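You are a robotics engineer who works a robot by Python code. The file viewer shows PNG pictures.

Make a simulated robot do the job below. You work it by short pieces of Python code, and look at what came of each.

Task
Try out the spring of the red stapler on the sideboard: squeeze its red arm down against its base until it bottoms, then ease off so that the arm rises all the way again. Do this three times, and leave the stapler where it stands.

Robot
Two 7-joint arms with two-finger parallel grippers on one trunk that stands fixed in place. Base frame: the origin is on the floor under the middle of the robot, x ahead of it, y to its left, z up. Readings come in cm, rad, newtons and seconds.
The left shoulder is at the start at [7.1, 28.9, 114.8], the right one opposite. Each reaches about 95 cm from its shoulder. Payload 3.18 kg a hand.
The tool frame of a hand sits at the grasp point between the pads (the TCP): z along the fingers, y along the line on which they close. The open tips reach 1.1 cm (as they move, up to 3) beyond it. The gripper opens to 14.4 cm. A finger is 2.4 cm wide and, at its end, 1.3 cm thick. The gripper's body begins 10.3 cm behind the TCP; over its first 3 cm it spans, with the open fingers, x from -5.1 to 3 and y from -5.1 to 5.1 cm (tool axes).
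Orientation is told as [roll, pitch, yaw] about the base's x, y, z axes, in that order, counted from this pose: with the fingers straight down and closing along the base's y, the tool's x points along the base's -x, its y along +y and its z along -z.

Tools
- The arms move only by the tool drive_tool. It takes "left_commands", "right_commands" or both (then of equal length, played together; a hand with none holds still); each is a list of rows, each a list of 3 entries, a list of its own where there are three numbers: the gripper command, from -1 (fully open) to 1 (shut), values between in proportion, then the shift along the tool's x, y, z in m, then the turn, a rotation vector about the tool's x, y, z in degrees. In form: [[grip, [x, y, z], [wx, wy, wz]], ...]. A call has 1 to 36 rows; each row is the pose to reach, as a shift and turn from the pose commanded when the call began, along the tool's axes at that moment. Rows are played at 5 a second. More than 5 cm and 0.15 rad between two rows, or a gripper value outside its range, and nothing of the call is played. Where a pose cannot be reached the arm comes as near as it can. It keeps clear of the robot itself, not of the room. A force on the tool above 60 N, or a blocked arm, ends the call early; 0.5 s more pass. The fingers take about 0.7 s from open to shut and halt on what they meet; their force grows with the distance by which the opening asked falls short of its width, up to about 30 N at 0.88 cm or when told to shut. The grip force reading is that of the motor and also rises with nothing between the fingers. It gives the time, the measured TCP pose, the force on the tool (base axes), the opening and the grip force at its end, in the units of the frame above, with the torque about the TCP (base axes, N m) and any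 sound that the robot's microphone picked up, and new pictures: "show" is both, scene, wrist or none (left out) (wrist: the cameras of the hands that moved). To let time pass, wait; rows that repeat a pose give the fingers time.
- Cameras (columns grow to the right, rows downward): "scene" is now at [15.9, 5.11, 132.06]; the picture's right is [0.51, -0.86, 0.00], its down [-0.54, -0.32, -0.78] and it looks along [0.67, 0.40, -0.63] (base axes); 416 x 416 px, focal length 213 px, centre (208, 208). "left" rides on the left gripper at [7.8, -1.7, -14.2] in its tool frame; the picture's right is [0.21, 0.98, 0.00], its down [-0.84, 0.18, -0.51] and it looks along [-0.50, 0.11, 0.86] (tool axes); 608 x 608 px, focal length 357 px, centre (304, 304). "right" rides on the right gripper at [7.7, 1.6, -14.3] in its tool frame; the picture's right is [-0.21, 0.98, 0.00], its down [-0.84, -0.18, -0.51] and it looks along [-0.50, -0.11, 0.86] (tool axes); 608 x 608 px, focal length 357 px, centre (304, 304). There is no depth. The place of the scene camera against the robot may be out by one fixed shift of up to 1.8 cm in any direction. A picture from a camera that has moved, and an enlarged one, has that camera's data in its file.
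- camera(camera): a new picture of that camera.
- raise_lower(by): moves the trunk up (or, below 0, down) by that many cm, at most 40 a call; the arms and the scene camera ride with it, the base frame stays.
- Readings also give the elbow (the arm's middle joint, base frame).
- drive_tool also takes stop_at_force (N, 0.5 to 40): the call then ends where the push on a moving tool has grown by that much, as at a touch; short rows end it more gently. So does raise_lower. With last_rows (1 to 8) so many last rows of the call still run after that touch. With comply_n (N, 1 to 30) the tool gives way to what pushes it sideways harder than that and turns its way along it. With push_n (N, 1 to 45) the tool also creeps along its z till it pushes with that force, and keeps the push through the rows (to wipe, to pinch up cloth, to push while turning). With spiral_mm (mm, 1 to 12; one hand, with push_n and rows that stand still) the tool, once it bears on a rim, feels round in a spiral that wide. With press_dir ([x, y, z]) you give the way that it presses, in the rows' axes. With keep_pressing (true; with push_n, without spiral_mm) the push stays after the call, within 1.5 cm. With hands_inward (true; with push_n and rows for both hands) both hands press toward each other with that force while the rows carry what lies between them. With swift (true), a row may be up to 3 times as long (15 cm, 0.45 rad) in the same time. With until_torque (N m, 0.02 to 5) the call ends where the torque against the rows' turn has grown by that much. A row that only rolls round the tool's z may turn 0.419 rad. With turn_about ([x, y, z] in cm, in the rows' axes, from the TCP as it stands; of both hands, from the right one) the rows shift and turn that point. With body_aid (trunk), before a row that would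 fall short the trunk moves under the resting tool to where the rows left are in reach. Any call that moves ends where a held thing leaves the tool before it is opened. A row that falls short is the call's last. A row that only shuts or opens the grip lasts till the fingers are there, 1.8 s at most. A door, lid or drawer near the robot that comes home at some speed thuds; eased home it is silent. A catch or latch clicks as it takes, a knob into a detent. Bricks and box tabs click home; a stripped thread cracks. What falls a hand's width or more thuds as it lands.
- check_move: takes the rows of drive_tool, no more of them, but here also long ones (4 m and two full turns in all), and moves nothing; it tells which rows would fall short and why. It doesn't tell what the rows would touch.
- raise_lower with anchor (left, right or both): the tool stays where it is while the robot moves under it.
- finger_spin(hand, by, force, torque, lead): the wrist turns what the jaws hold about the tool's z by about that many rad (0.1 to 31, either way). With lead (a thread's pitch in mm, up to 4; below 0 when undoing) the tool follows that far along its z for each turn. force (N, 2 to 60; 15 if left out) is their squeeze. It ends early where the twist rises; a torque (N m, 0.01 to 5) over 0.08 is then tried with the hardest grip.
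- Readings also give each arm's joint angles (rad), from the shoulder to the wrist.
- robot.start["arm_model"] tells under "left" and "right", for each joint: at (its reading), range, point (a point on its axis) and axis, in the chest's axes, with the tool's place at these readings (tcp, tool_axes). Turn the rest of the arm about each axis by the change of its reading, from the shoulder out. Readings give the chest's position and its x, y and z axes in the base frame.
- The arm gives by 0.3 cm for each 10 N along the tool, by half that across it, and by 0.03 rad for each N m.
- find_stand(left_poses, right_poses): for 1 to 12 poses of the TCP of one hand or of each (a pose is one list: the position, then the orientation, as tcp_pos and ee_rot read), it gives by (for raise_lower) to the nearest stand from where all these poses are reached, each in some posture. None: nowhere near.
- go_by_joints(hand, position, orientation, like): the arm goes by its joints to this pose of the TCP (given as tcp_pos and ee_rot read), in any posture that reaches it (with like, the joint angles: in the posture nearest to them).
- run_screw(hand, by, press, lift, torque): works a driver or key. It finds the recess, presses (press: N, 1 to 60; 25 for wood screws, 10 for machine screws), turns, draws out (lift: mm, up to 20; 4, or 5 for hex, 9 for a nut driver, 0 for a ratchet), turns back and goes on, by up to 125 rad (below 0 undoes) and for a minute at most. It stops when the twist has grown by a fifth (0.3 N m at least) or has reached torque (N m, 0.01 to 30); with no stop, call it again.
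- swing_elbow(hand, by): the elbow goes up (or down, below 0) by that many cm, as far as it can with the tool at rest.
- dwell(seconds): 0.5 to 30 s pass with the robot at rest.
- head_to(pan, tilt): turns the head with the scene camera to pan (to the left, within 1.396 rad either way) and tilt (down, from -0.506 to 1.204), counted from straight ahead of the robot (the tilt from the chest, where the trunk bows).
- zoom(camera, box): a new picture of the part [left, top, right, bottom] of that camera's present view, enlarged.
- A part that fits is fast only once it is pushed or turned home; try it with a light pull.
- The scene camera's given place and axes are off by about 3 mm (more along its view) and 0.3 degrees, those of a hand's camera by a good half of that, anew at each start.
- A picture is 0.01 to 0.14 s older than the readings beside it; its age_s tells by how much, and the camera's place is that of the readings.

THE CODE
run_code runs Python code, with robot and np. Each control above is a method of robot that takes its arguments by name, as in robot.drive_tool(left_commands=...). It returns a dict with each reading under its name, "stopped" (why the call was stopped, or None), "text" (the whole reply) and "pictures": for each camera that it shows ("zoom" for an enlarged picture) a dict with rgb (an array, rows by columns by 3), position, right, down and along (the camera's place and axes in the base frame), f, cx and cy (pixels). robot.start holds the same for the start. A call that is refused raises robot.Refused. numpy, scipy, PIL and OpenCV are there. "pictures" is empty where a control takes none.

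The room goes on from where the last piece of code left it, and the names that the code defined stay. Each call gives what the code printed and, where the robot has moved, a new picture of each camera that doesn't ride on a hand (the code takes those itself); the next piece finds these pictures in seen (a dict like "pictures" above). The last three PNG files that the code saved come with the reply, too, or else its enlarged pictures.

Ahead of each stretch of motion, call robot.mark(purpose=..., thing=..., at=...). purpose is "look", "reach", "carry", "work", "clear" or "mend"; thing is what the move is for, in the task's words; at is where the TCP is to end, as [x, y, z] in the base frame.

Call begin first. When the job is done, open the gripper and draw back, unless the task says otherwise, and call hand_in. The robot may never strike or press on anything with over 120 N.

Request:
begin()

```text
The code runs in /workdir/runs/start0.
clock: 0.0
left_tcp_pos: [36.43, 46.02, 112.27]
left_ee_rot: [-0.001, -0.002, 0.0]
left_wrist_force: [-1.2, -0.6, -0.4]
left_wrist_torque: [0.0, 0.03, 0.01]
left_grip_width: 14.41
left_grasp_force: 0.1
left_joint angles: [0.358, 2.286, -0.01, 2.089, 2.861, -1.768, 0.927]
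left_elbow: [4.04, 56.5, 138.85]
right_tcp_pos: [41.84, 0.74, 113.98]
right_ee_rot: [0.0, -0.001, -0.001]
right_wrist_force: [-0.5, 0.4, -0.2]
right_wrist_torque: [-0.03, -0.02, 0.0]
right_grip_width: 14.36
right_grasp_force: 0.0
right_joint angles: [2.297, 0.18, -1.587, 1.663, -1.593, 1.965, -2.295]
right_elbow: [36.41, -32.06, 136.17]
trunk travel left (down, up): [-23.0, 13.9]
chest position: [5.1, 0.0, 115.0]
chest axes: [[0.9949, -0.0004, -0.1006], [0.0004, 1.0, 0.0], [0.1006, 0.0, 0.9949]]
head pan, tilt: [0.538, 0.675]
at 0 s; pictures: scene
```

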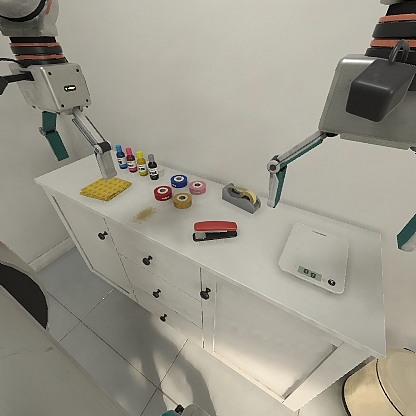

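```python
from PIL import Image
print(robot.start.keys())
print(robot.start['arm_model'])
z=robot.zoom(camera='scene',box=[180,195,250,265])
Z=z['pictures']['zoom']
print({k:v for k,v in Z.items() if k!='rgb'},Z['rgb'].shape)
Image.fromarray(Z['rgb']).save('z.png')
L=robot.camera(camera='left')['pictures']['left']
R=robot.camera(camera='right')['pictures']['right']
Image.fromarray(L['rgb']).save('l.png');Image.fromarray(R['rgb']).save('r.png')
for P in (L,R):print({k:v for k,v in P.items() if k!='rgb'})
```

```text
dict_keys(['stopped', 'text', 'clock', 'left_tcp_pos', 'left_ee_rot', 'left_wrist_force', 'left_wrist_torque', 'left_grip_width', 'left_grasp_force', 'left_joint angles', 'left_elbow', 'right_tcp_pos', 'right_ee_rot', 'right_wrist_force', 'right_wrist_torque', 'right_grip_width', 'right_grasp_force', 'right_joint angles', 'right_elbow', 'trunk travel left (down, up)', 'chest position', 'chest axes', 'head pan, tilt', 'pictures', 'arm_model'])
{'left': {'at': [0.35709, 2.28656, -0.01117, 2.08986, 2.8599, -1.76802, 0.92694], 'range': [[-1.15192, 2.96706], [-0.40143, 2.56563], [-2.56563, 2.56563], [0.03491, 2.51327], [-2.86234, 2.86234], [-2.86234, 2.86234], [-3.00197, 3.00197]], 'point': [[2.0, 21.56, 0.0], [2.0, 28.86, 0.0], [-0.5, 37.1, 6.71], [-3.41, 56.35, 23.45], [7.42, 54.45, 25.56], [28.67, 46.05, 25.37], [29.23, 46.05, 19.89]], 'axis': [[0.0, -1.0, 0.0], [0.9369, 0.0, 0.3495], [0.2293, -0.7546, -0.6148], [0.2532, 0.6561, -0.7109], [-0.9298, 0.3679, 0.0083], [-0.74, -0.5203, 0.4262], [-0.1024, -0.0007, 0.9947]], 'slides': [False, False, False, False, False, False, False], 'tcp': [31.24, 46.06, 0.4], 'tool_axes': [[-0.9947, -0.0003, -0.1024], [-0.0004, 1.0, 0.0007], [0.1024, 0.0007, -0.9947]]}, 'right': {'at': [2.29633, 0.18029, -1.58685, 1.66295, -1.59366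, 1.96594, -2.29511], 'range': [[-1.15192, 2.96706], [-0.40143, 2.56563], [-2.56563, 2.56563], [0.03491, 2.51327], [-2.86234, 2.86234], [-2.86234, 2.86234], [-3.00197, 3.00197]], 'point': [[2.0, -21.56, 0.0], [2.0, -28.86, 0.0], [10.04, -30.82, 7.13], [29.25, -32.31, 24.1], [32.4, -21.88, 26.66], [34.15, 0.88, 27.72], [34.7, 0.88, 22.25]], 'axis': [[0.0, -1.0, 0.0], [0.6635, 0.0, -0.7481], [0.736, -0.1794, 0.6528], [-0.6613, 0.0158, 0.75], [0.0765, 0.996, 0.0465], [-0.5946, 0.5741, -0.5629], [0.1006, 0.0, -0.9949]], 'slides': [False, False, False, False, False, False, False], 'tcp': [36.67, 0.88, 2.75], 'tool_axes': [[-0.9949, 0.0004, -0.1007], [0.0004, 1.0, 0.0001], [0.1006, 0.0, -0.9949]]}}
{'position': array([ 15.9 ,   5.11, 132.06]), 'right': array([ 0.5113, -0.8594,  0.    ]), 'down': array([-0.5373, -0.3197, -0.7804]), 'along': array([ 0.6707,  0.399 , -0.6252]), 'f': 1268.0, 'cx': 166.4, 'cy': 77.3, 'age_s': 0.044} (416, 416, 3)
{'position': array([ 28.48,  44.39, 126.47]), 'right': array([-0.2092,  0.9779,  0.0012]), 'down': array([0.8419, 0.1795, 0.5091]), 'along': array([ 0.4975,  0.1076, -0.8608]), 'f': 356.9, 'cx': 304.0, 'cy': 304.0, 'age_s': 0.051}
{'position': array([ 34.3 ,   2.57, 128.44]), 'right': array([ 2.096e-01,  9.778e-01, -5.000e-04]), 'down': array([ 0.843 , -0.1805,  0.5066]), 'along': array([ 0.4954, -0.1065, -0.8621]), 'f': 356.9, 'cx': 304.0, 'cy': 304.0, 'age_s': 0.041}
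at 0 s; pictures: z.png, l.png, r.png
```

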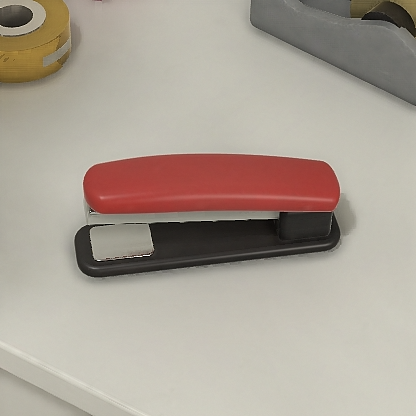

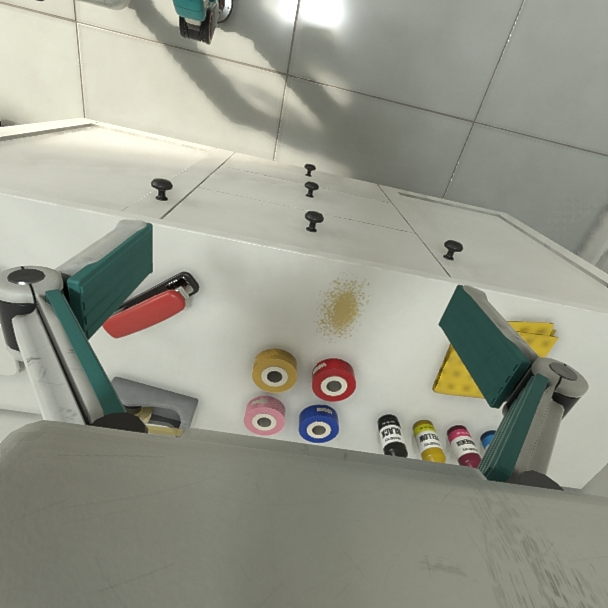

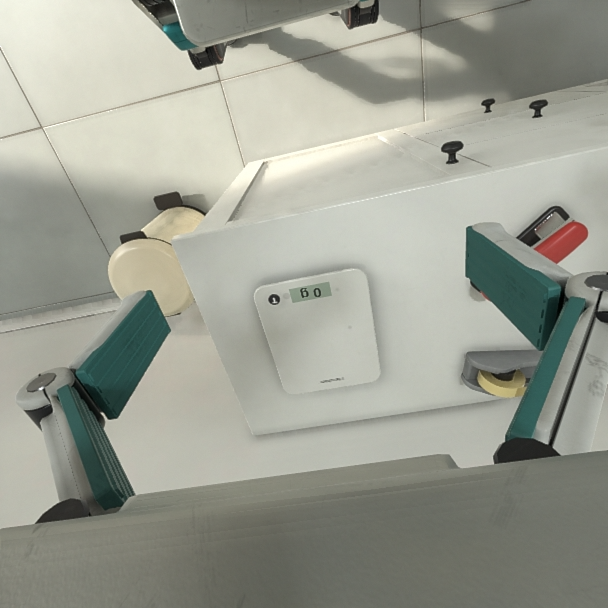

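```python
ZL=robot.zoom(camera='left',box=[95,250,205,360])['pictures']['zoom']
ZR=robot.zoom(camera='right',box=[495,180,605,290])['pictures']['zoom']
ZS=robot.zoom(camera='scene',box=[188,203,242,257])['pictures']['zoom']
for n,P in (('zl',ZL),('zr',ZR),('zs',ZS)):
    print({k:v for k,v in P.items() if k!='rgb'},P['rgb'].shape)
    im=Image.fromarray(P['rgb'])
    if n=='zs': im=im.resize((832,832),Image.LANCZOS)
    im.save(n+'.png')
```

```text
{'position': array([ 28.48,  44.39, 126.47]), 'right': array([-0.2092,  0.9779,  0.0012]), 'down': array([0.8419, 0.1795, 0.5091]), 'along': array([ 0.4975,  0.1076, -0.8608]), 'f': 1972.9, 'cx': 1155.2, 'cy': 298.5, 'age_s': 0.051} (608, 608, 3)
{'position': array([ 34.3 ,   2.57, 128.44]), 'right': array([ 2.096e-01,  9.778e-01, -5.000e-04]), 'down': array([ 0.843 , -0.1805,  0.5066]), 'along': array([ 0.4954, -0.1065, -0.8621]), 'f': 1972.9, 'cx': -1055.7, 'cy': 685.4, 'age_s': 0.041} (608, 608, 3)
{'position': array([ 15.9 ,   5.11, 132.06]), 'right': array([ 0.5113, -0.8594,  0.    ]), 'down': array([-0.5373, -0.3197, -0.7804]), 'along': array([ 0.6707,  0.399 , -0.6252]), 'f': 1643.7, 'cx': 154.1, 'cy': 38.5, 'age_s': 0.044} (416, 416, 3)
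at 0 s; pictures: zl.png, zr.png, zs.png
```

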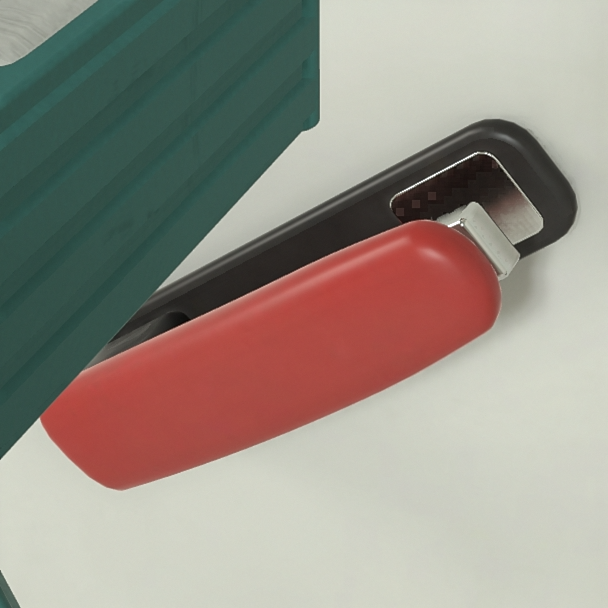

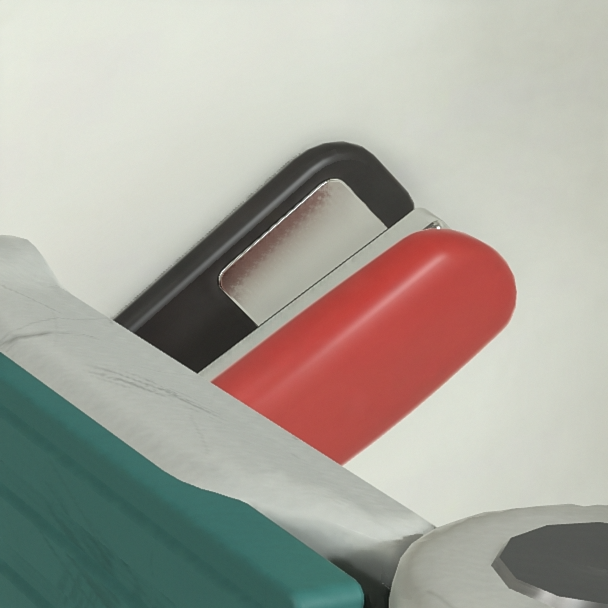

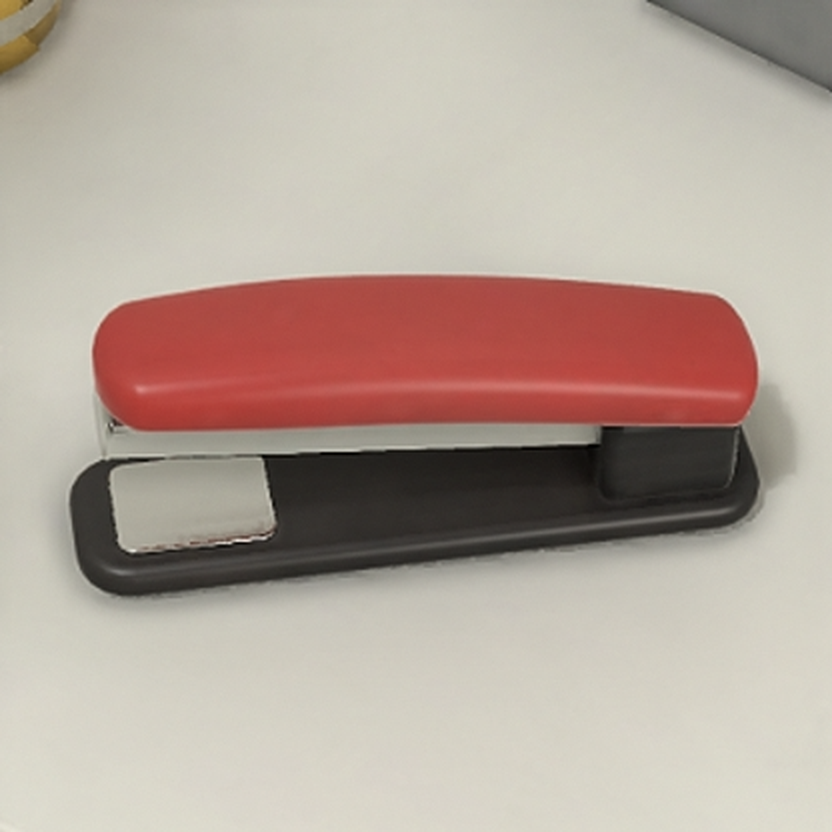

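```python
def ray(P,u,v):
    d=P['along']+P['right']*(u-P['cx'])/P['f']+P['down']*(v-P['cy'])/P['f']
    return np.array(P['position'],float),d/np.linalg.norm(d)
def tri(*obs):
    A=np.zeros((3,3));b=np.zeros(3);rs=[ray(*o) for o in obs]
    for o,d in rs:
        M=np.eye(3)-np.outer(d,d);A+=M;b+=M@o
    p=np.linalg.solve(A,b)
    return p.round(2),[round(float(np.linalg.norm(np.cross(p-o,d))),2) for o,d in rs]
def onz(P,u,v,z):
    o,d=ray(P,u,v);return (o+d*(z-o[2])/d[2]).round(2)
def proj(P,p):
    q=np.array(p)-P['position'];zz=q@P['along']
    return np.array([P['cx']+P['f']*(q@P['right'])/zz,P['cy']+P['f']*(q@P['down'])/zz])
print(tri((ZL,483,152),(ZR,334,179)),tri((ZL,483,152),(ZR,334,179),(ZS,62.5,275.5)))
print(tri((ZL,391,200),(ZR,219,280)),tri((ZL,391,200),(ZR,219,280),(ZS,137,267)))
S=robot.start['pictures']['scene']
print('knob',tri((L,161,185),(R,453,148)),tri((L,161,185),(R,453,148),(S,204.5,295)))
print('metal',tri((ZL,473,202),(ZR,418,208)))
print('red far front',tri((ZL,497,322),(ZR,514,310)),tri((ZL,497,322),(ZR,514,310),(ZS,58,154)))
print('red near front',tri((ZL,428,255),(ZR,440,258),(ZS,70,194)))
print('red far rear',tri((ZL,120,489),(ZS,359,148)))
```

```text
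(array([54.3 , 32.36, 81.21]), [0.29, 0.29]) (array([54.28, 32.38, 81.5 ]), [0.42, 0.21, 0.27])
(array([56.38, 30.02, 81.02]), [0.34, 0.34]) (array([56.36, 30.04, 81.34]), [0.49, 0.24, 0.31])
knob (array([46.31, 24.33, 66.31]), [0.28, 0.28]) (array([46.3 , 24.43, 66.8 ]), [0.41, 0.29, 0.31])
metal (array([54.37, 32.82, 83.62]), [0.28, 0.28])
red far front (array([56.45, 34.02, 85.52]), [0.27, 0.27]) (array([56.48, 33.99, 85.79]), [0.45, 0.13, 0.34])
red near front (array([54.93, 32.3 , 85.67]), [0.38, 0.15, 0.29])
red far rear (array([64.6 , 24.12, 84.39]), [0.34, 0.34])
at 0 s; pictures: none, as the robot has not moved
```

```python
for n,P,pts,zz in [('anvilL',ZL,[(487,150),(389,198),(547,222)],81.3),('anvilR',ZR,[(335,175),(215,280)],81.3),('anvilS',ZS,[(60,277.5),(139,268),(54,232)],81.3),
                ('baseS',ZS,[(60,297),(360,264),(36,250),(381,240)],80.5),('baseL',ZL,[(480,121),(165,287),(577,200),(555,243),(520,259)],80.9),('baseR',ZR,[(115,320),(310,148)],80.9)]:
    print(n,[onz(P,u,v,zz) for u,v in pts])
import cv2
def redmask(P):
    a=P['rgb'].astype(int);return ((a[...,0]-a[...,1]>55)&(a[...,0]-a[...,2]>45)&(abs(a[...,1]-a[...,2])<30))
print(onz(ZL,440,275,86),onz(ZR,450,290,86),onz(ZS,75,172,86))
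```

```text
anvilL [array([53.84, 32.48, 81.3 ]), array([55.76, 30.07, 81.3 ]), array([55.62, 34.09, 81.3 ])]
anvilR [array([54.47, 32.44, 81.3 ]), array([56.6, 29.9, 81.3])]
anvilS [array([54.61, 32.71, 81.3 ]), array([56.76, 30.16, 81.3 ]), array([56.7, 34.4, 81.3])]
baseS [array([54.29, 32.54, 80.5 ]), array([62.44, 22.54, 80.5 ]), array([56.03, 34.93, 80.5 ]), array([64.21, 22.36, 80.5 ])]
baseL [array([53.27, 32.17, 80.9 ]), array([59.99, 24.13, 80.9 ]), array([55.04, 34.73, 80.9 ]), array([56.46, 34.24, 80.9 ]), array([57.14, 33.36, 80.9 ])]
baseR [array([57.35, 27.78, 80.9 ]), array([53.82, 32.01, 80.9 ])]
[54.77 32.77 86.  ] [55.71 32.33 86.  ] [56.2  32.83 86.  ]
at 0 s; pictures: none, as the robot has not moved
```

```python
from scipy.spatial.transform import Rotation as Rot
R0=np.diag([-1.,1,-1])
def Rm(rpy): return Rot.from_euler('xyz',rpy).as_matrix()@R0
u=np.array([0.64,-0.768,0]);u/=np.linalg.norm(u);n=np.array([-u[1],u[0],0])
yaw=np.arctan2(n[1],n[0]);print(yaw)
p0=np.array(robot.start['left_tcp_pos']);Ra=Rm(robot.start['left_ee_rot']);Rb=Rm([0,0,yaw])
p1=np.array([56.6,31.8,92.5])
rv=Rot.from_matrix(Ra.T@Rb).as_rotvec(degrees=True)
rows=[];N=14
for i in range(1,N+1):
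    t=i/N;s=t*t*(3-2*t)
    txy=min(1,t*1.12);sxy=txy*txy*(3-2*txy)
    d=(p1-p0)*np.array([sxy,sxy,s])
    rows.append([float(min(1,-1+2*i/8)),(Ra.T@d/100).tolist(),(rv*sxy).tolist()])
c=robot.check_move(left_commands=rows);print(c['text'])
c=robot.check_move(left_commands=rows+[[1,(Ra.T@(p1-p0-[0,0,8])/100).tolist(),rv.tolist()]]);print(c['text'])
```

```text
0.6947382761967033
every row is in reach
every row is in reach
at 0 s; pictures: scene
```

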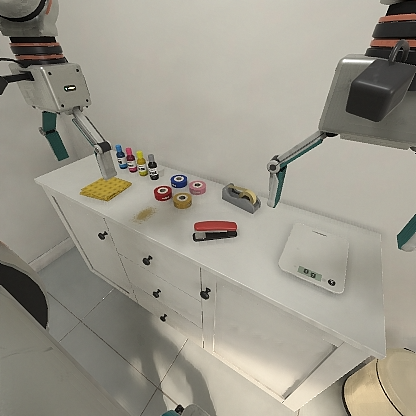

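```python
robot.mark(purpose='reach',thing='red stapler',at=p1.tolist())
r=robot.drive_tool(left_commands=rows,show='both');print(r['text'])
cmd=p1.copy()
L2=r['pictures']['left'];Image.fromarray(L2['rgb']).save('l.png')
ZS2=robot.zoom(camera='scene',box=[180,190,250,260])['pictures']['zoom'];Image.fromarray(ZS2['rgb']).resize((832,832),Image.LANCZOS).save('zs.png')
print({k:v for k,v in L2.items() if k!='rgb'});print({k:v for k,v in ZS2.items() if k!='rgb'})
```

```text
clock: 3.4
left_tcp_pos: [56.33, 31.99, 92.4]
left_ee_rot: [0.001, -0.004, 0.693]
left_wrist_force: [-0.6, 0.4, 0.0]
left_wrist_torque: [0.03, -0.02, 0.01]
left_grip_width: 0.0
left_grasp_force: 23.6
left_joint angles: [-0.813, 2.442, 0.709, 1.765, 2.388, -1.33, 1.812]
left_elbow: [31.53, 50.81, 130.68]
right_tcp_pos: [41.84, 0.75, 113.98]
right_ee_rot: [0.0, -0.001, -0.001]
right_wrist_force: [0.2, 0.0, -0.1]
right_wrist_torque: [0.01, 0.02, 0.0]
right_grip_width: 14.4
right_grasp_force: 0.0
right_joint angles: [2.295, 0.182, -1.587, 1.663, -1.593, 1.965, -2.295]
right_elbow: [36.41, -32.06, 136.17]
left joints allow a turn about the tool's z of: [5.061, -1.222]
trunk travel left (down, up): [-23.0, 13.9]
chest position: [5.11, 0.0, 115.02]
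chest axes: [[0.9949, 0.0, -0.1004], [0.0, 1.0, -0.0001], [0.1004, 0.0001, 0.9949]]
head pan, tilt: [0.538, 0.675]
{'position': array([ 51.33,  25.65, 106.69]), 'right': array([-7.847e-01,  6.198e-01,  3.000e-04]), 'down': array([0.5331, 0.6748, 0.5104]), 'along': array([ 0.3162,  0.4007, -0.8599]), 'f': 356.9, 'cx': 304.0, 'cy': 304.0, 'age_s': 0.048}
{'position': array([ 15.9 ,   5.12, 132.07]), 'right': array([ 0.5116, -0.8592,  0.    ]), 'down': array([-0.5373, -0.3199, -0.7804]), 'along': array([ 0.6705,  0.3992, -0.6253]), 'f': 1268.0, 'cx': 166.4, 'cy': 107.0, 'age_s': 0.041}
at 3 s; pictures: scene, l.png, zs.png
```

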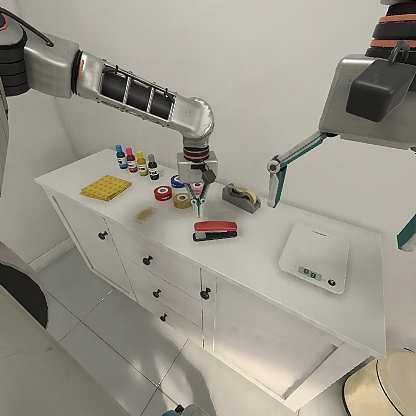

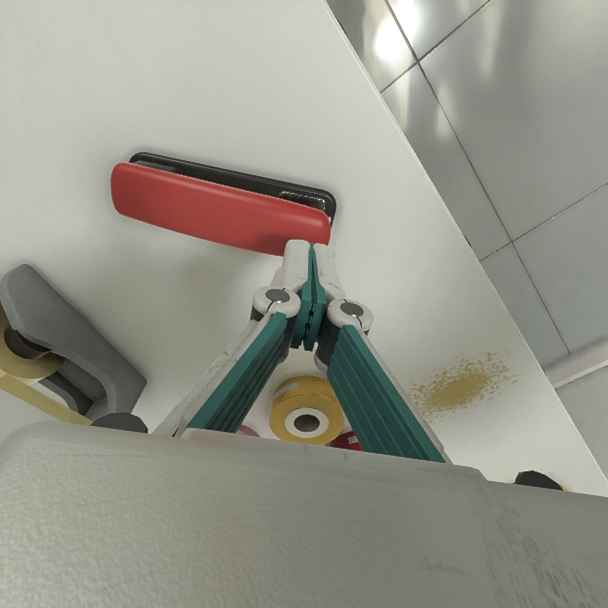

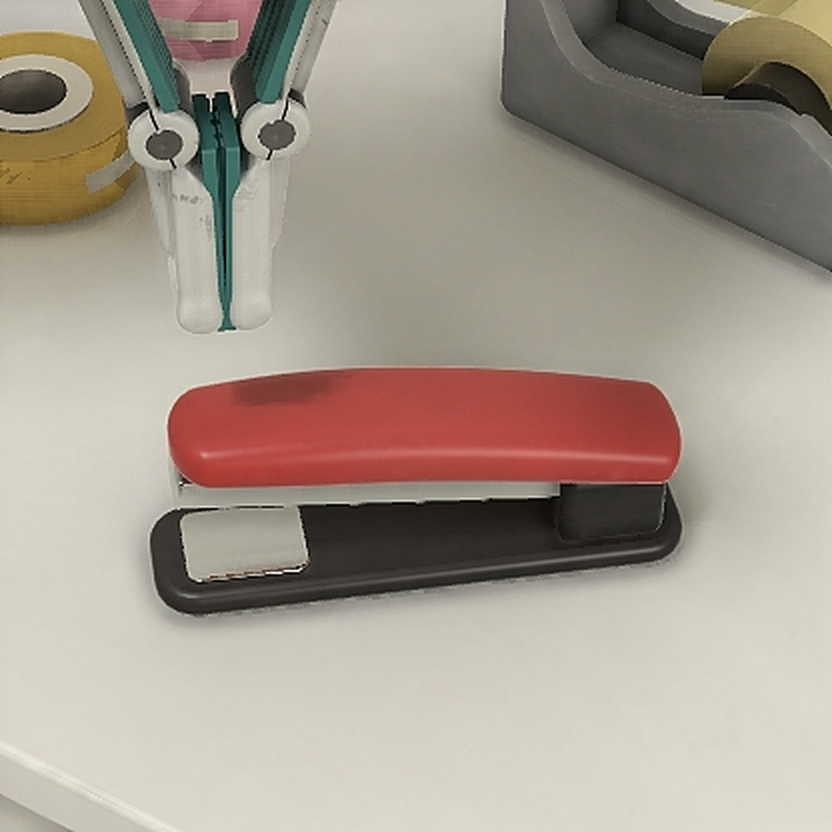

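```python
ZL2=robot.zoom(camera='left',box=[100,90,350,340])['pictures']['zoom']
im=ZL2['rgb'].copy()
c0=np.array([56.6,31.8,86.0])
for s in range(-2,13):
    q=proj(ZL2,c0+u*s);cv2.circle(im,tuple(np.round(q).astype(int)),2,(0,255,0) if s else (0,0,255),-1)
Image.fromarray(im).resize((1216,1216),Image.LANCZOS).save('zl.png')
print({k:v for k,v in ZL2.items() if k!='rgb'})
```

```text
{'position': array([ 51.33,  25.65, 106.69]), 'right': array([-7.847e-01,  6.198e-01,  3.000e-04]), 'down': array([0.5331, 0.6748, 0.5104]), 'along': array([ 0.3162,  0.4007, -0.8599]), 'f': 868.1, 'cx': 496.1, 'cy': 520.4, 'age_s': 0.048}
at 3 s; pictures: zl.png
```

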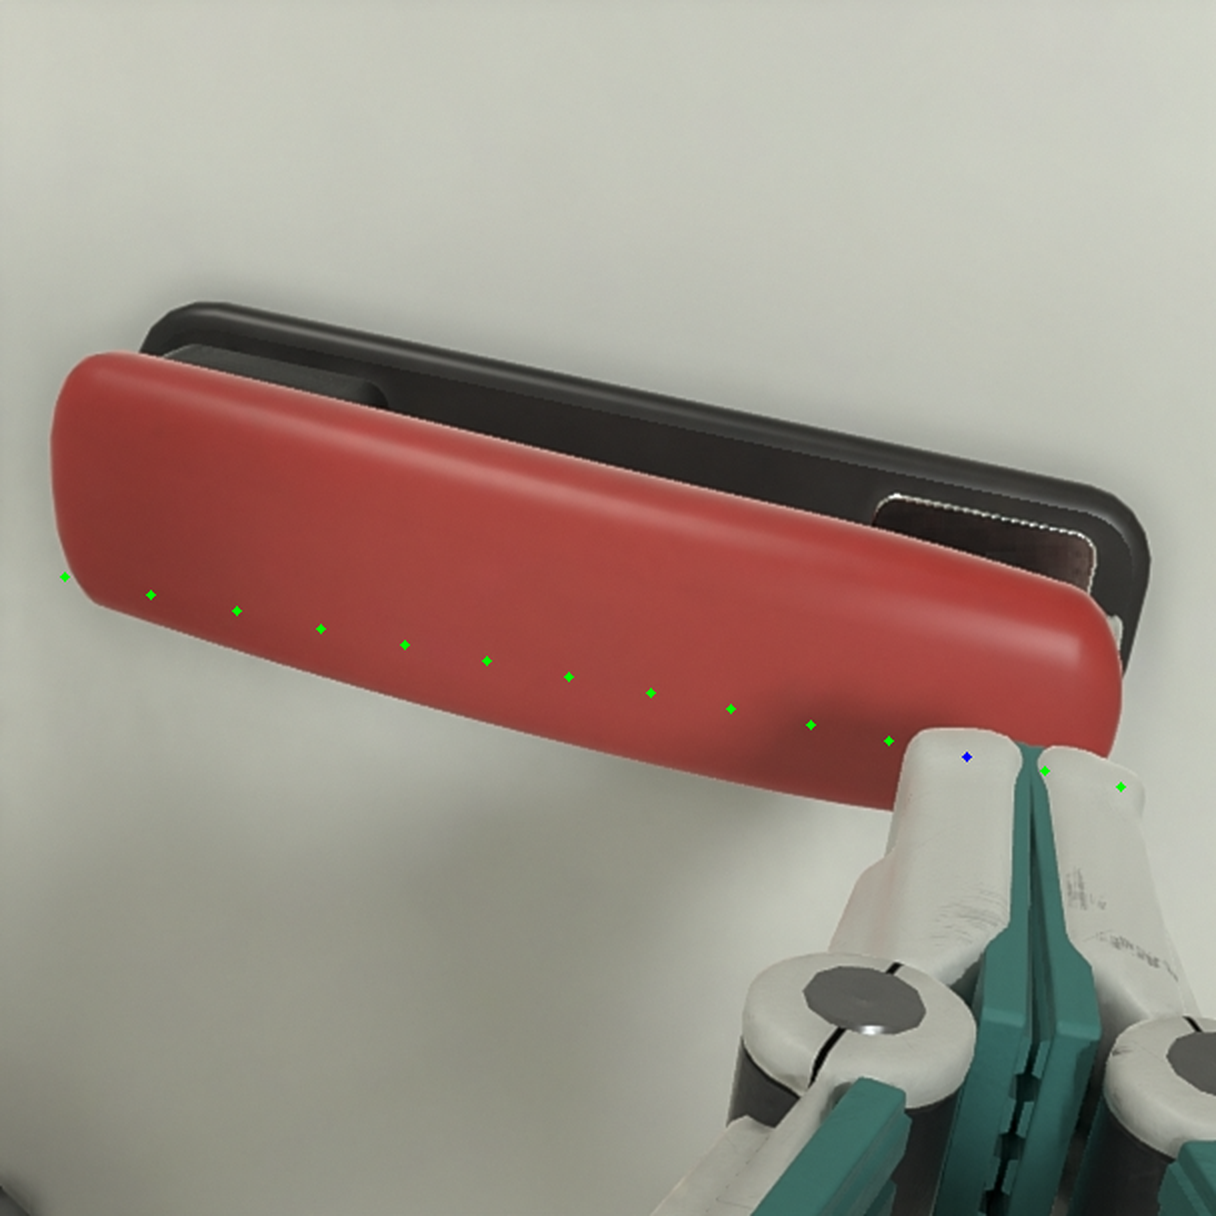

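```python
def sn(p): q=np.array(p)-c0; return np.round([q@u,q@n,p[2]],2)
def T(name,*o):
    p,e=tri(*o);print(name,p,'s,n,z',sn(p),e)
A=dict(L=(ZL,485,152),R=(ZR,334,179),S=(ZS,62.5,275.5),M=(ZL2,1092/2,539/2))
B=dict(L=(ZL,391,200),R=(ZR,219,280),S=(ZS,137,267),M=(ZL2,886/2,497/2))
C=dict(L=(ZL,428,255),R=(ZR,440,258),S=(ZS,70,194),M=(ZL2,1065/2,650/2))
D=dict(L=(ZL,120,489),S=(ZS,359,148),M=(ZL2,48,301))
for nm,X in zip('ABCD',(A,B,C,D)):
    for ks in ('LM','RM','SM','LRM','LRSM'):
        o=[X[k] for k in ks if k in X]
        if len(o)>1:T(nm+ks,*o)
T('tip',(ZL2,1030/2,745/2),(ZS2,227/2,330/2))
print(sn(r['left_tcp_pos']))
# silhouettes in the cross-section plane (n,z)
def cross(P,uv):
    o,d=ray(P,*uv);a=onz(P,*uv,86);b=onz(P,*uv,85);return sn(a),sn(b)
for nm,P,uv in [('M near',ZL2,(450,266)),('M far',ZL2,(440,404)),('S far',ZS,(115,142)),('S near low',ZS,(115,214)),('L far',ZL,(430,365)),('L near',ZL,(360,240)),('R far',ZR,(440,384))]:
    print(nm,cross(P,uv))
```

```text
ALM [54.48 32.07 80.13] s,n,z [-1.56 -1.46 80.13] [0.09, 0.09]
ARM [54.03 31.46 82.72] s,n,z [-1.38 -2.19 82.72] [0.1, 0.1]
ASM [54.02 31.78 82.38] s,n,z [-1.64 -1.99 82.38] [0.33, 0.33]
ALRM [54.34 32.19 81.06] s,n,z [-1.75 -1.49 81.06] [0.29, 0.41, 0.39]
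ALRSM [54.28 32.21 81.47] s,n,z [-1.8  -1.52 81.47] [0.45, 0.21, 0.39, 0.51]
BLM [56.55 29.66 79.98] s,n,z [ 1.61 -1.41 79.98] [0.07, 0.07]
BRM [55.98 29.22 82.64] s,n,z [ 1.59 -2.13 82.64] [0.0, 0.0]
BSM [55.89 29.44 82.53] s,n,z [ 1.36 -2.06 82.53] [0.23, 0.23]
BLRM [56.35 29.82 81.01] s,n,z [ 1.36 -1.46 81.01] [0.34, 0.43, 0.35]
BLRSM [56.27 29.85 81.43] s,n,z [ 1.29 -1.5  81.43] [0.52, 0.26, 0.38, 0.45]
CLM [55.13 31.98 84.5 ] s,n,z [-1.08 -1.01 84.5 ] [0.11, 0.11]
CRM [54.56 31.31 86.87] s,n,z [-0.93 -1.88 86.87] [0.12, 0.12]
CSM [54.57 31.61 86.62] s,n,z [-1.15 -1.68 86.62] [0.32, 0.32]
CLRM [54.96 32.09 85.28] s,n,z [-1.27 -1.07 85.28] [0.24, 0.37, 0.39]
CLRSM [54.89 32.1  85.67] s,n,z [-1.33 -1.12 85.67] [0.41, 0.15, 0.4, 0.51]
DLM [65.55 23.48 82.72] s,n,z [12.12  1.55 82.72] [0.01, 0.01]
DSM [63.91 23.72 85.51] s,n,z [10.89  0.44 85.51] [0.02, 0.02]
DLRM [65.55 23.48 82.72] s,n,z [12.12  1.55 82.72] [0.01, 0.01]
DLRSM [64.54 23.95 84.44] s,n,z [11.11  1.07 84.44] [0.41, 0.35, 0.31]
tip [54.65 30.85 91.13] s,n,z [-0.52 -2.11 91.13] [0.3, 0.3]
[-3.20e-01 -9.00e-02  9.24e+01]
M near (array([ 1.32, -2.59, 86.  ]), array([ 1.32, -2.32, 85.  ]))
M far (array([ 0.94,  0.92, 86.  ]), array([ 0.92,  1.35, 85.  ]))
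S far (array([ 0.82,  1.88, 86.  ]), array([ 0.95,  2.98, 85.  ]))
S near low (array([ 0.22, -2.29, 86.  ]), array([ 0.35, -1.3 , 85.  ]))
L far (array([-0.12,  1.11, 86.  ]), array([ 0.56,  1.47, 85.  ]))
L near (array([-0.86, -2.42, 86.  ]), array([-0.2 , -2.14, 85.  ]))
R far (array([ 0.39,  1.53, 86.  ]), array([ 0.21,  2.41, 85.  ]))
at 3 s; pictures: none, as the robot has not moved
```

```python
def tl(d): return (Rb.T@np.array(d,float)/100).tolist()
def brief(r): print(r['clock'],r['stopped'],'tcp',r['left_tcp_pos'],'F',r['left_wrist_force'],'T',r['left_wrist_torque'],[l for l in r['text'].split('\n') if 'sound' in l.lower() or 'hear' in l.lower()])
def look(name='zs.png'):
    P=robot.zoom(camera='scene',box=[188,203,242,257])['pictures']['zoom'];Image.fromarray(P['rgb']).resize((832,832),Image.LANCZOS).save(name);return P
side=-0.1*n+0.15*u
ds=[0.5,1,1.5,2,2.5,3]+list(np.arange(3.3,5.8,0.3))
rows=[[1,tl(side*min(1,d/2)+[0,0,-d]),[0,0,0]] for d in ds]
robot.mark(purpose='reach',thing='red arm of the stapler',at=[56.4,31.8,88.1])
r=robot.drive_tool(left_commands=rows,stop_at_force=2.5,show='wrist');print(r['text'])
Image.fromarray(r['pictures']['left']['rgb']).save('l.png');P1=look()
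```

```text
clock: 6.5
left_tcp_pos: [56.39, 31.65, 88.16]
left_ee_rot: [-0.002, -0.003, 0.688]
left_wrist_force: [0.3, -1.0, 1.1]
left_wrist_torque: [-0.03, -0.01, 0.01]
left_grip_width: 0.0
left_grasp_force: 23.8
left_joint angles: [-0.895, 2.45, 0.7, 1.765, 2.297, -1.241, 1.813]
left_elbow: [33.17, 50.53, 128.67]
right_tcp_pos: [41.83, 0.73, 113.98]
right_ee_rot: [0.0, -0.001, -0.001]
right_wrist_force: [-0.2, 0.0, 0.5]
right_wrist_torque: [-0.02, 0.03, 0.01]
right_grip_width: 14.4
right_grasp_force: 0.0
right_joint angles: [2.297, 0.182, -1.587, 1.663, -1.593, 1.967, -2.295]
right_elbow: [36.41, -32.06, 136.17]
left joints allow a turn about the tool's z of: [4.887, -1.222]
trunk travel left (down, up): [-23.0, 13.9]
chest position: [5.11, -0.01, 114.97]
chest axes: [[0.9949, 0.0, -0.1011], [0.0, 1.0, 0.0001], [0.1011, -0.0001, 0.9949]]
head pan, tilt: [0.538, 0.675]
stopped in row 13 (left hand): the force on the tool changed by as much as was asked; the commanded pose now lies on the row's line, as far along as the tool got
at 6 s; pictures: scene, l.png, zs.png
```

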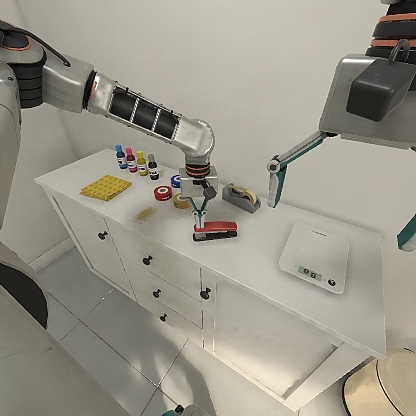

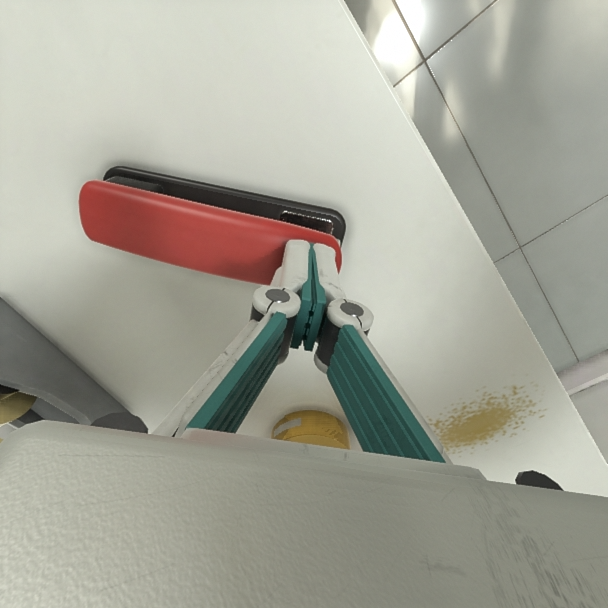

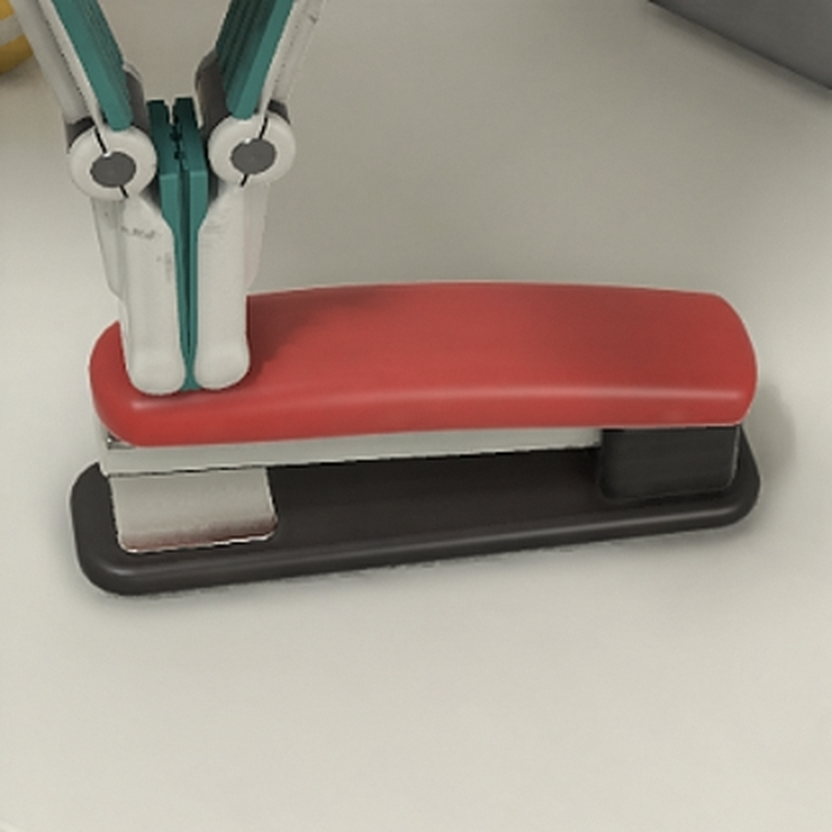

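```python
dirn=np.array([0,0,-1.])-0.12*u
ds=np.arange(0.2,3.21,0.2)
rows=[[1,tl(dirn*d),[0,0,0]] for d in ds]
robot.mark(purpose='work',thing='red arm of the stapler',at=[56.25,31.8,86.2])
r=robot.drive_tool(left_commands=rows,stop_at_force=18,show='wrist');brief(r)
Image.fromarray(r['pictures']['left']['rgb']).save('l.png');P2=look()
```

```text
9.6 stopped in row 13 (left hand): the force on the tool changed by as much as was asked; the commanded pose now lies on the row's line, as far along as the tool got tcp [56.31, 31.88, 86.83] F [-1.3, 0.4, 3.4] T [-0.02, -0.01, -0.02] ['heard: thud']
at 10 s; pictures: scene, l.png, zs.png
```

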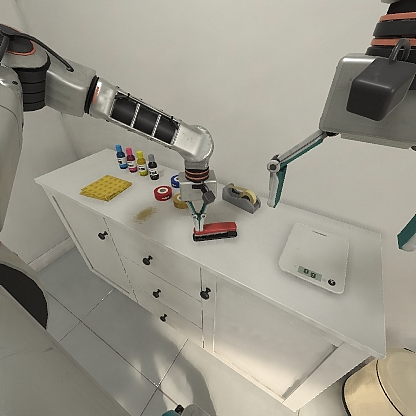

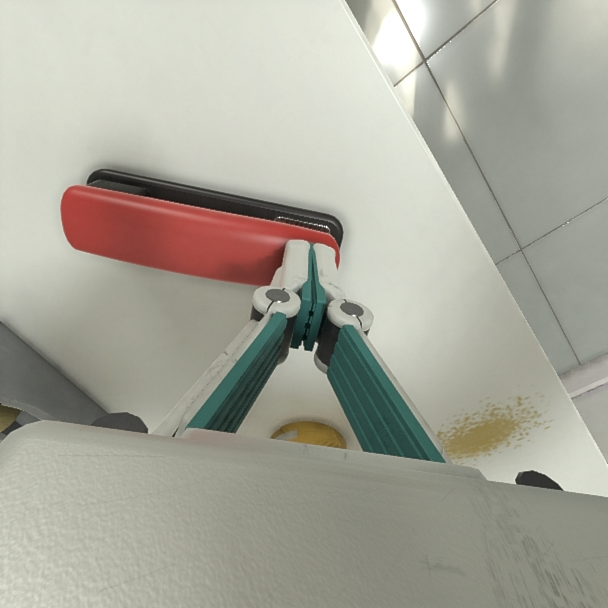

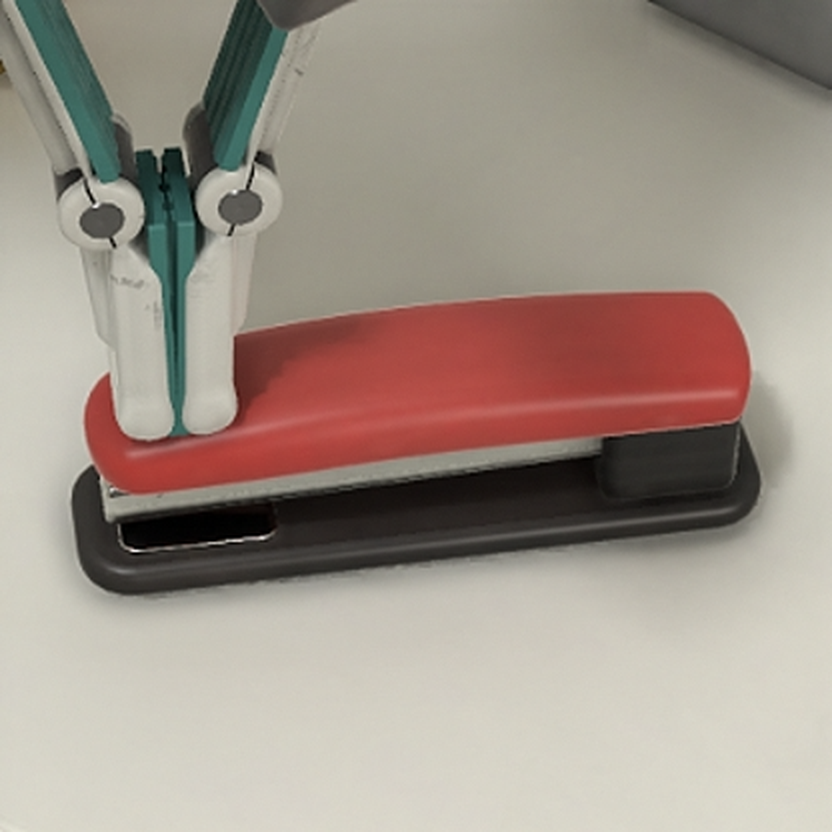

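```python
print(r['text'])
a=robot.zoom(camera='scene',box=[186,215,221,250])['pictures']['zoom'];Image.fromarray(a['rgb']).resize((832,832),Image.LANCZOS).save('a.png')
b=robot.zoom(camera='right',box=[495,180,605,290])['pictures']['zoom'];Image.fromarray(b['rgb']).save('b.png')
```

```text
clock: 9.6
left_tcp_pos: [56.31, 31.88, 86.83]
left_ee_rot: [-0.001, -0.003, 0.693]
left_wrist_force: [-1.3, 0.4, 3.4]
left_wrist_torque: [-0.02, -0.01, -0.02]
left_grip_width: 0.0
left_grasp_force: 23.2
left_joint angles: [-0.915, 2.452, 0.688, 1.766, 2.274, -1.211, 1.806]
left_elbow: [33.06, 50.48, 128.26]
right_tcp_pos: [41.9, 0.73, 114.03]
right_ee_rot: [0.0, -0.001, -0.001]
right_wrist_force: [-0.1, 0.1, 1.2]
right_wrist_torque: [-0.01, -0.01, 0.01]
right_grip_width: 14.4
right_grasp_force: 0.1
right_joint angles: [2.299, 0.182, -1.587, 1.663, -1.593, 1.967, -2.295]
right_elbow: [36.41, -32.06, 136.17]
left joints allow a turn about the tool's z of: [4.887, -1.222]
trunk travel left (down, up): [-23.0, 13.9]
chest position: [5.06, -0.02, 114.96]
chest axes: [[0.9949, 0.0, -0.101], [0.0, 1.0, 0.0002], [0.101, -0.0002, 0.9949]]
head pan, tilt: [0.538, 0.675]
heard: thud
stopped in row 13 (left hand): the force on the tool changed by as much as was asked; the commanded pose now lies on the row's line, as far along as the tool got
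at 10 s; pictures: a.png, b.png
```

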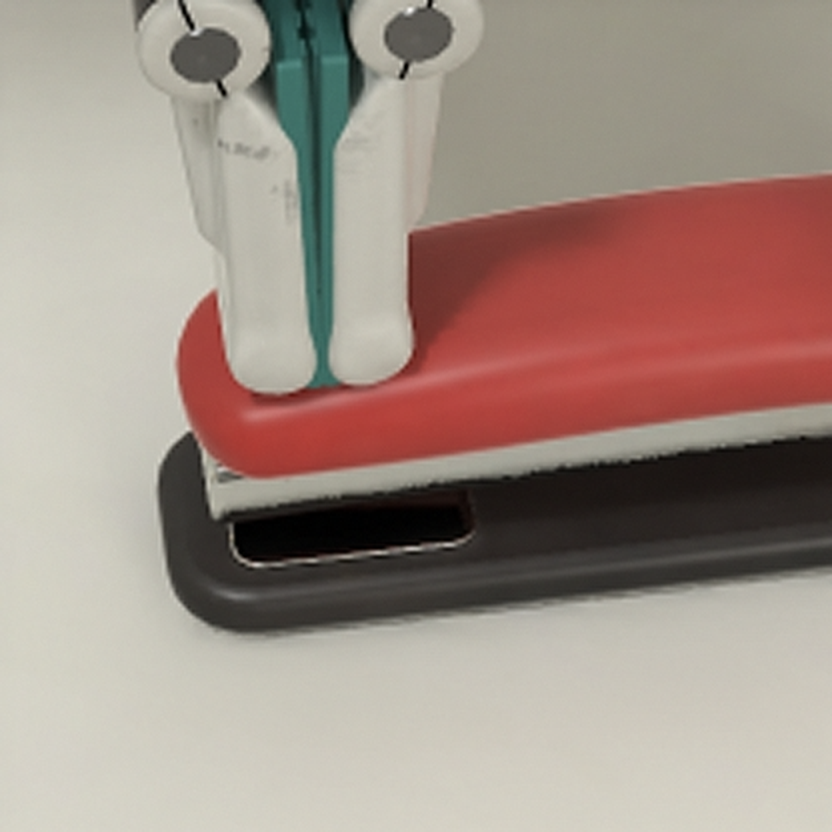

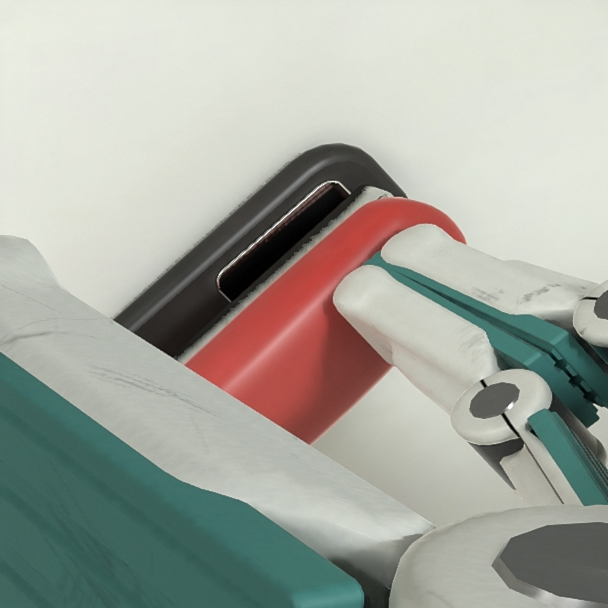

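```python
rows=[[1,tl([0,0,-d]),[0,0,0]] for d in (0.2,0.4,0.6,0.8)]
robot.mark(purpose='work',thing='red arm of the stapler',at=[56.3,31.9,86.4])
r=robot.drive_tool(left_commands=rows);brief(r);print(r['chest position'],r['chest axes'])
a2=robot.zoom(camera='scene',box=[186,215,221,250])['pictures']['zoom'];Image.fromarray(a2['rgb']).resize((832,832),Image.LANCZOS).save('a.png')
b2=robot.zoom(camera='right',box=[495,180,605,290])['pictures']['zoom'];Image.fromarray(b2['rgb']).save('b.png')
P3=look()
```

```text
10.7 None tcp [56.27, 31.96, 86.64] F [-2.9, 3.1, 20.0] T [0.04, 0.01, 0.02] []
[4.95, -0.05, 115.05] [[0.9951, 0.0001, -0.0992], [0.0, 1.0, 0.0004], [0.0992, -0.0004, 0.9951]]
at 11 s; pictures: scene, a.png, b.png, zs.png
```

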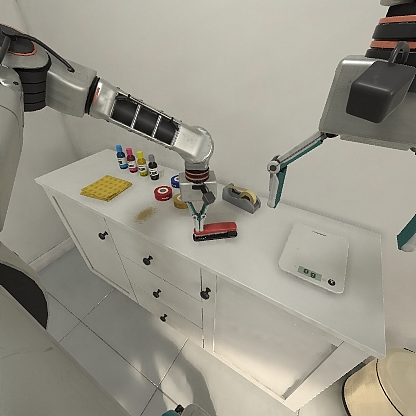

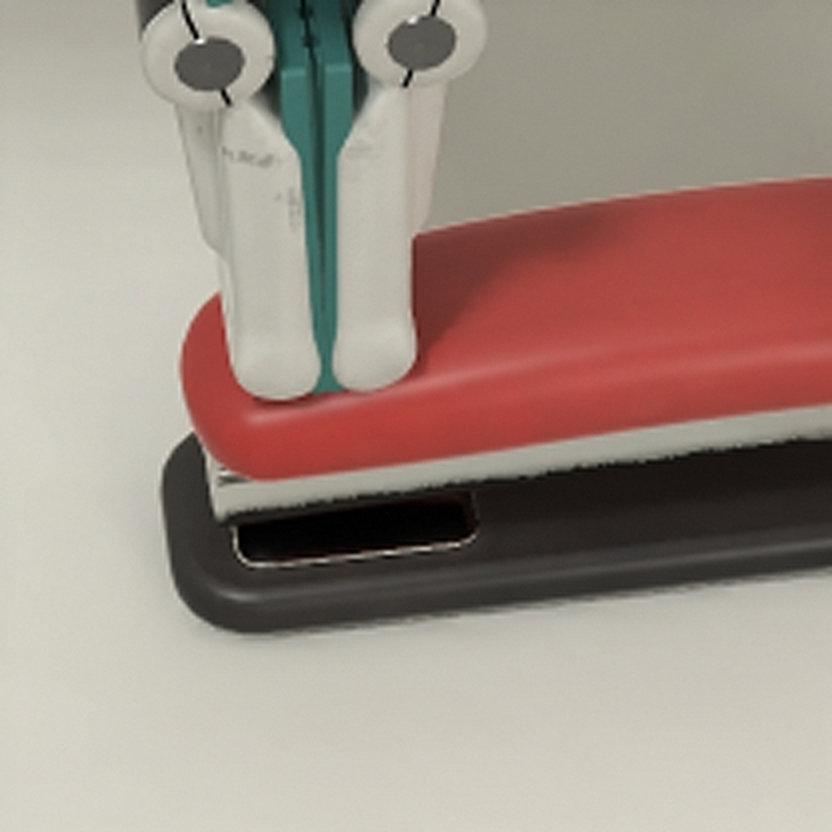

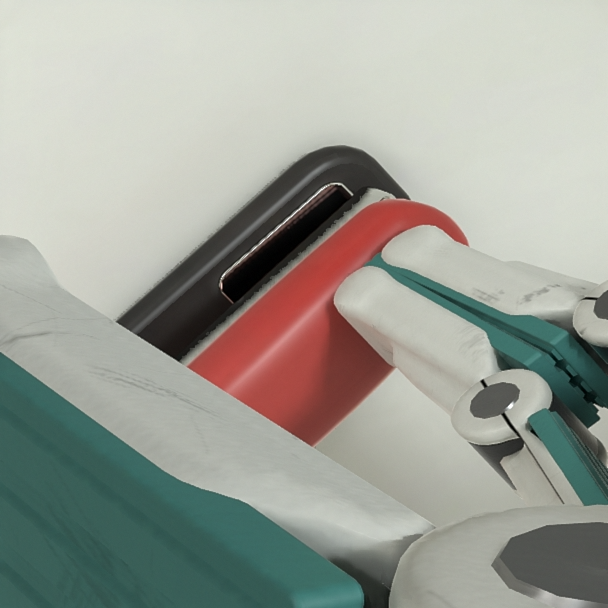

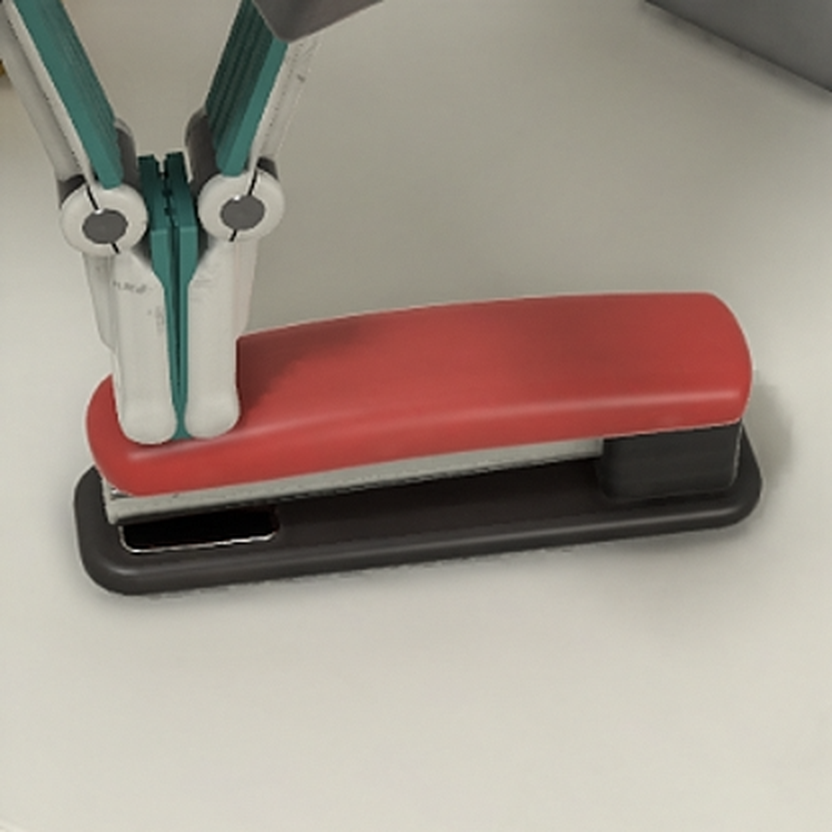

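```python
rows=[[1,tl(np.array([0,0,-d])+0.1*u*d),[0,0,0]] for d in (0.25,0.5,0.7)]
r=robot.drive_tool(left_commands=rows);brief(r);print(r['chest position'],r['chest axes'])
a3=robot.zoom(camera='scene',box=[186,215,221,250])['pictures']['zoom'];Image.fromarray(a3['rgb']).resize((832,832),Image.LANCZOS).save('a.png')
P4=look()
```

```text
11.5 None tcp [56.28, 31.94, 86.62] F [-6.9, 7.6, 35.8] T [0.13, 0.05, 0.04] []
[4.82, -0.05, 115.08] [[0.9952, 0.0001, -0.0978], [0.0, 1.0, 0.0006], [0.0978, -0.0006, 0.9952]]
at 11 s; pictures: scene, a.png, zs.png
```

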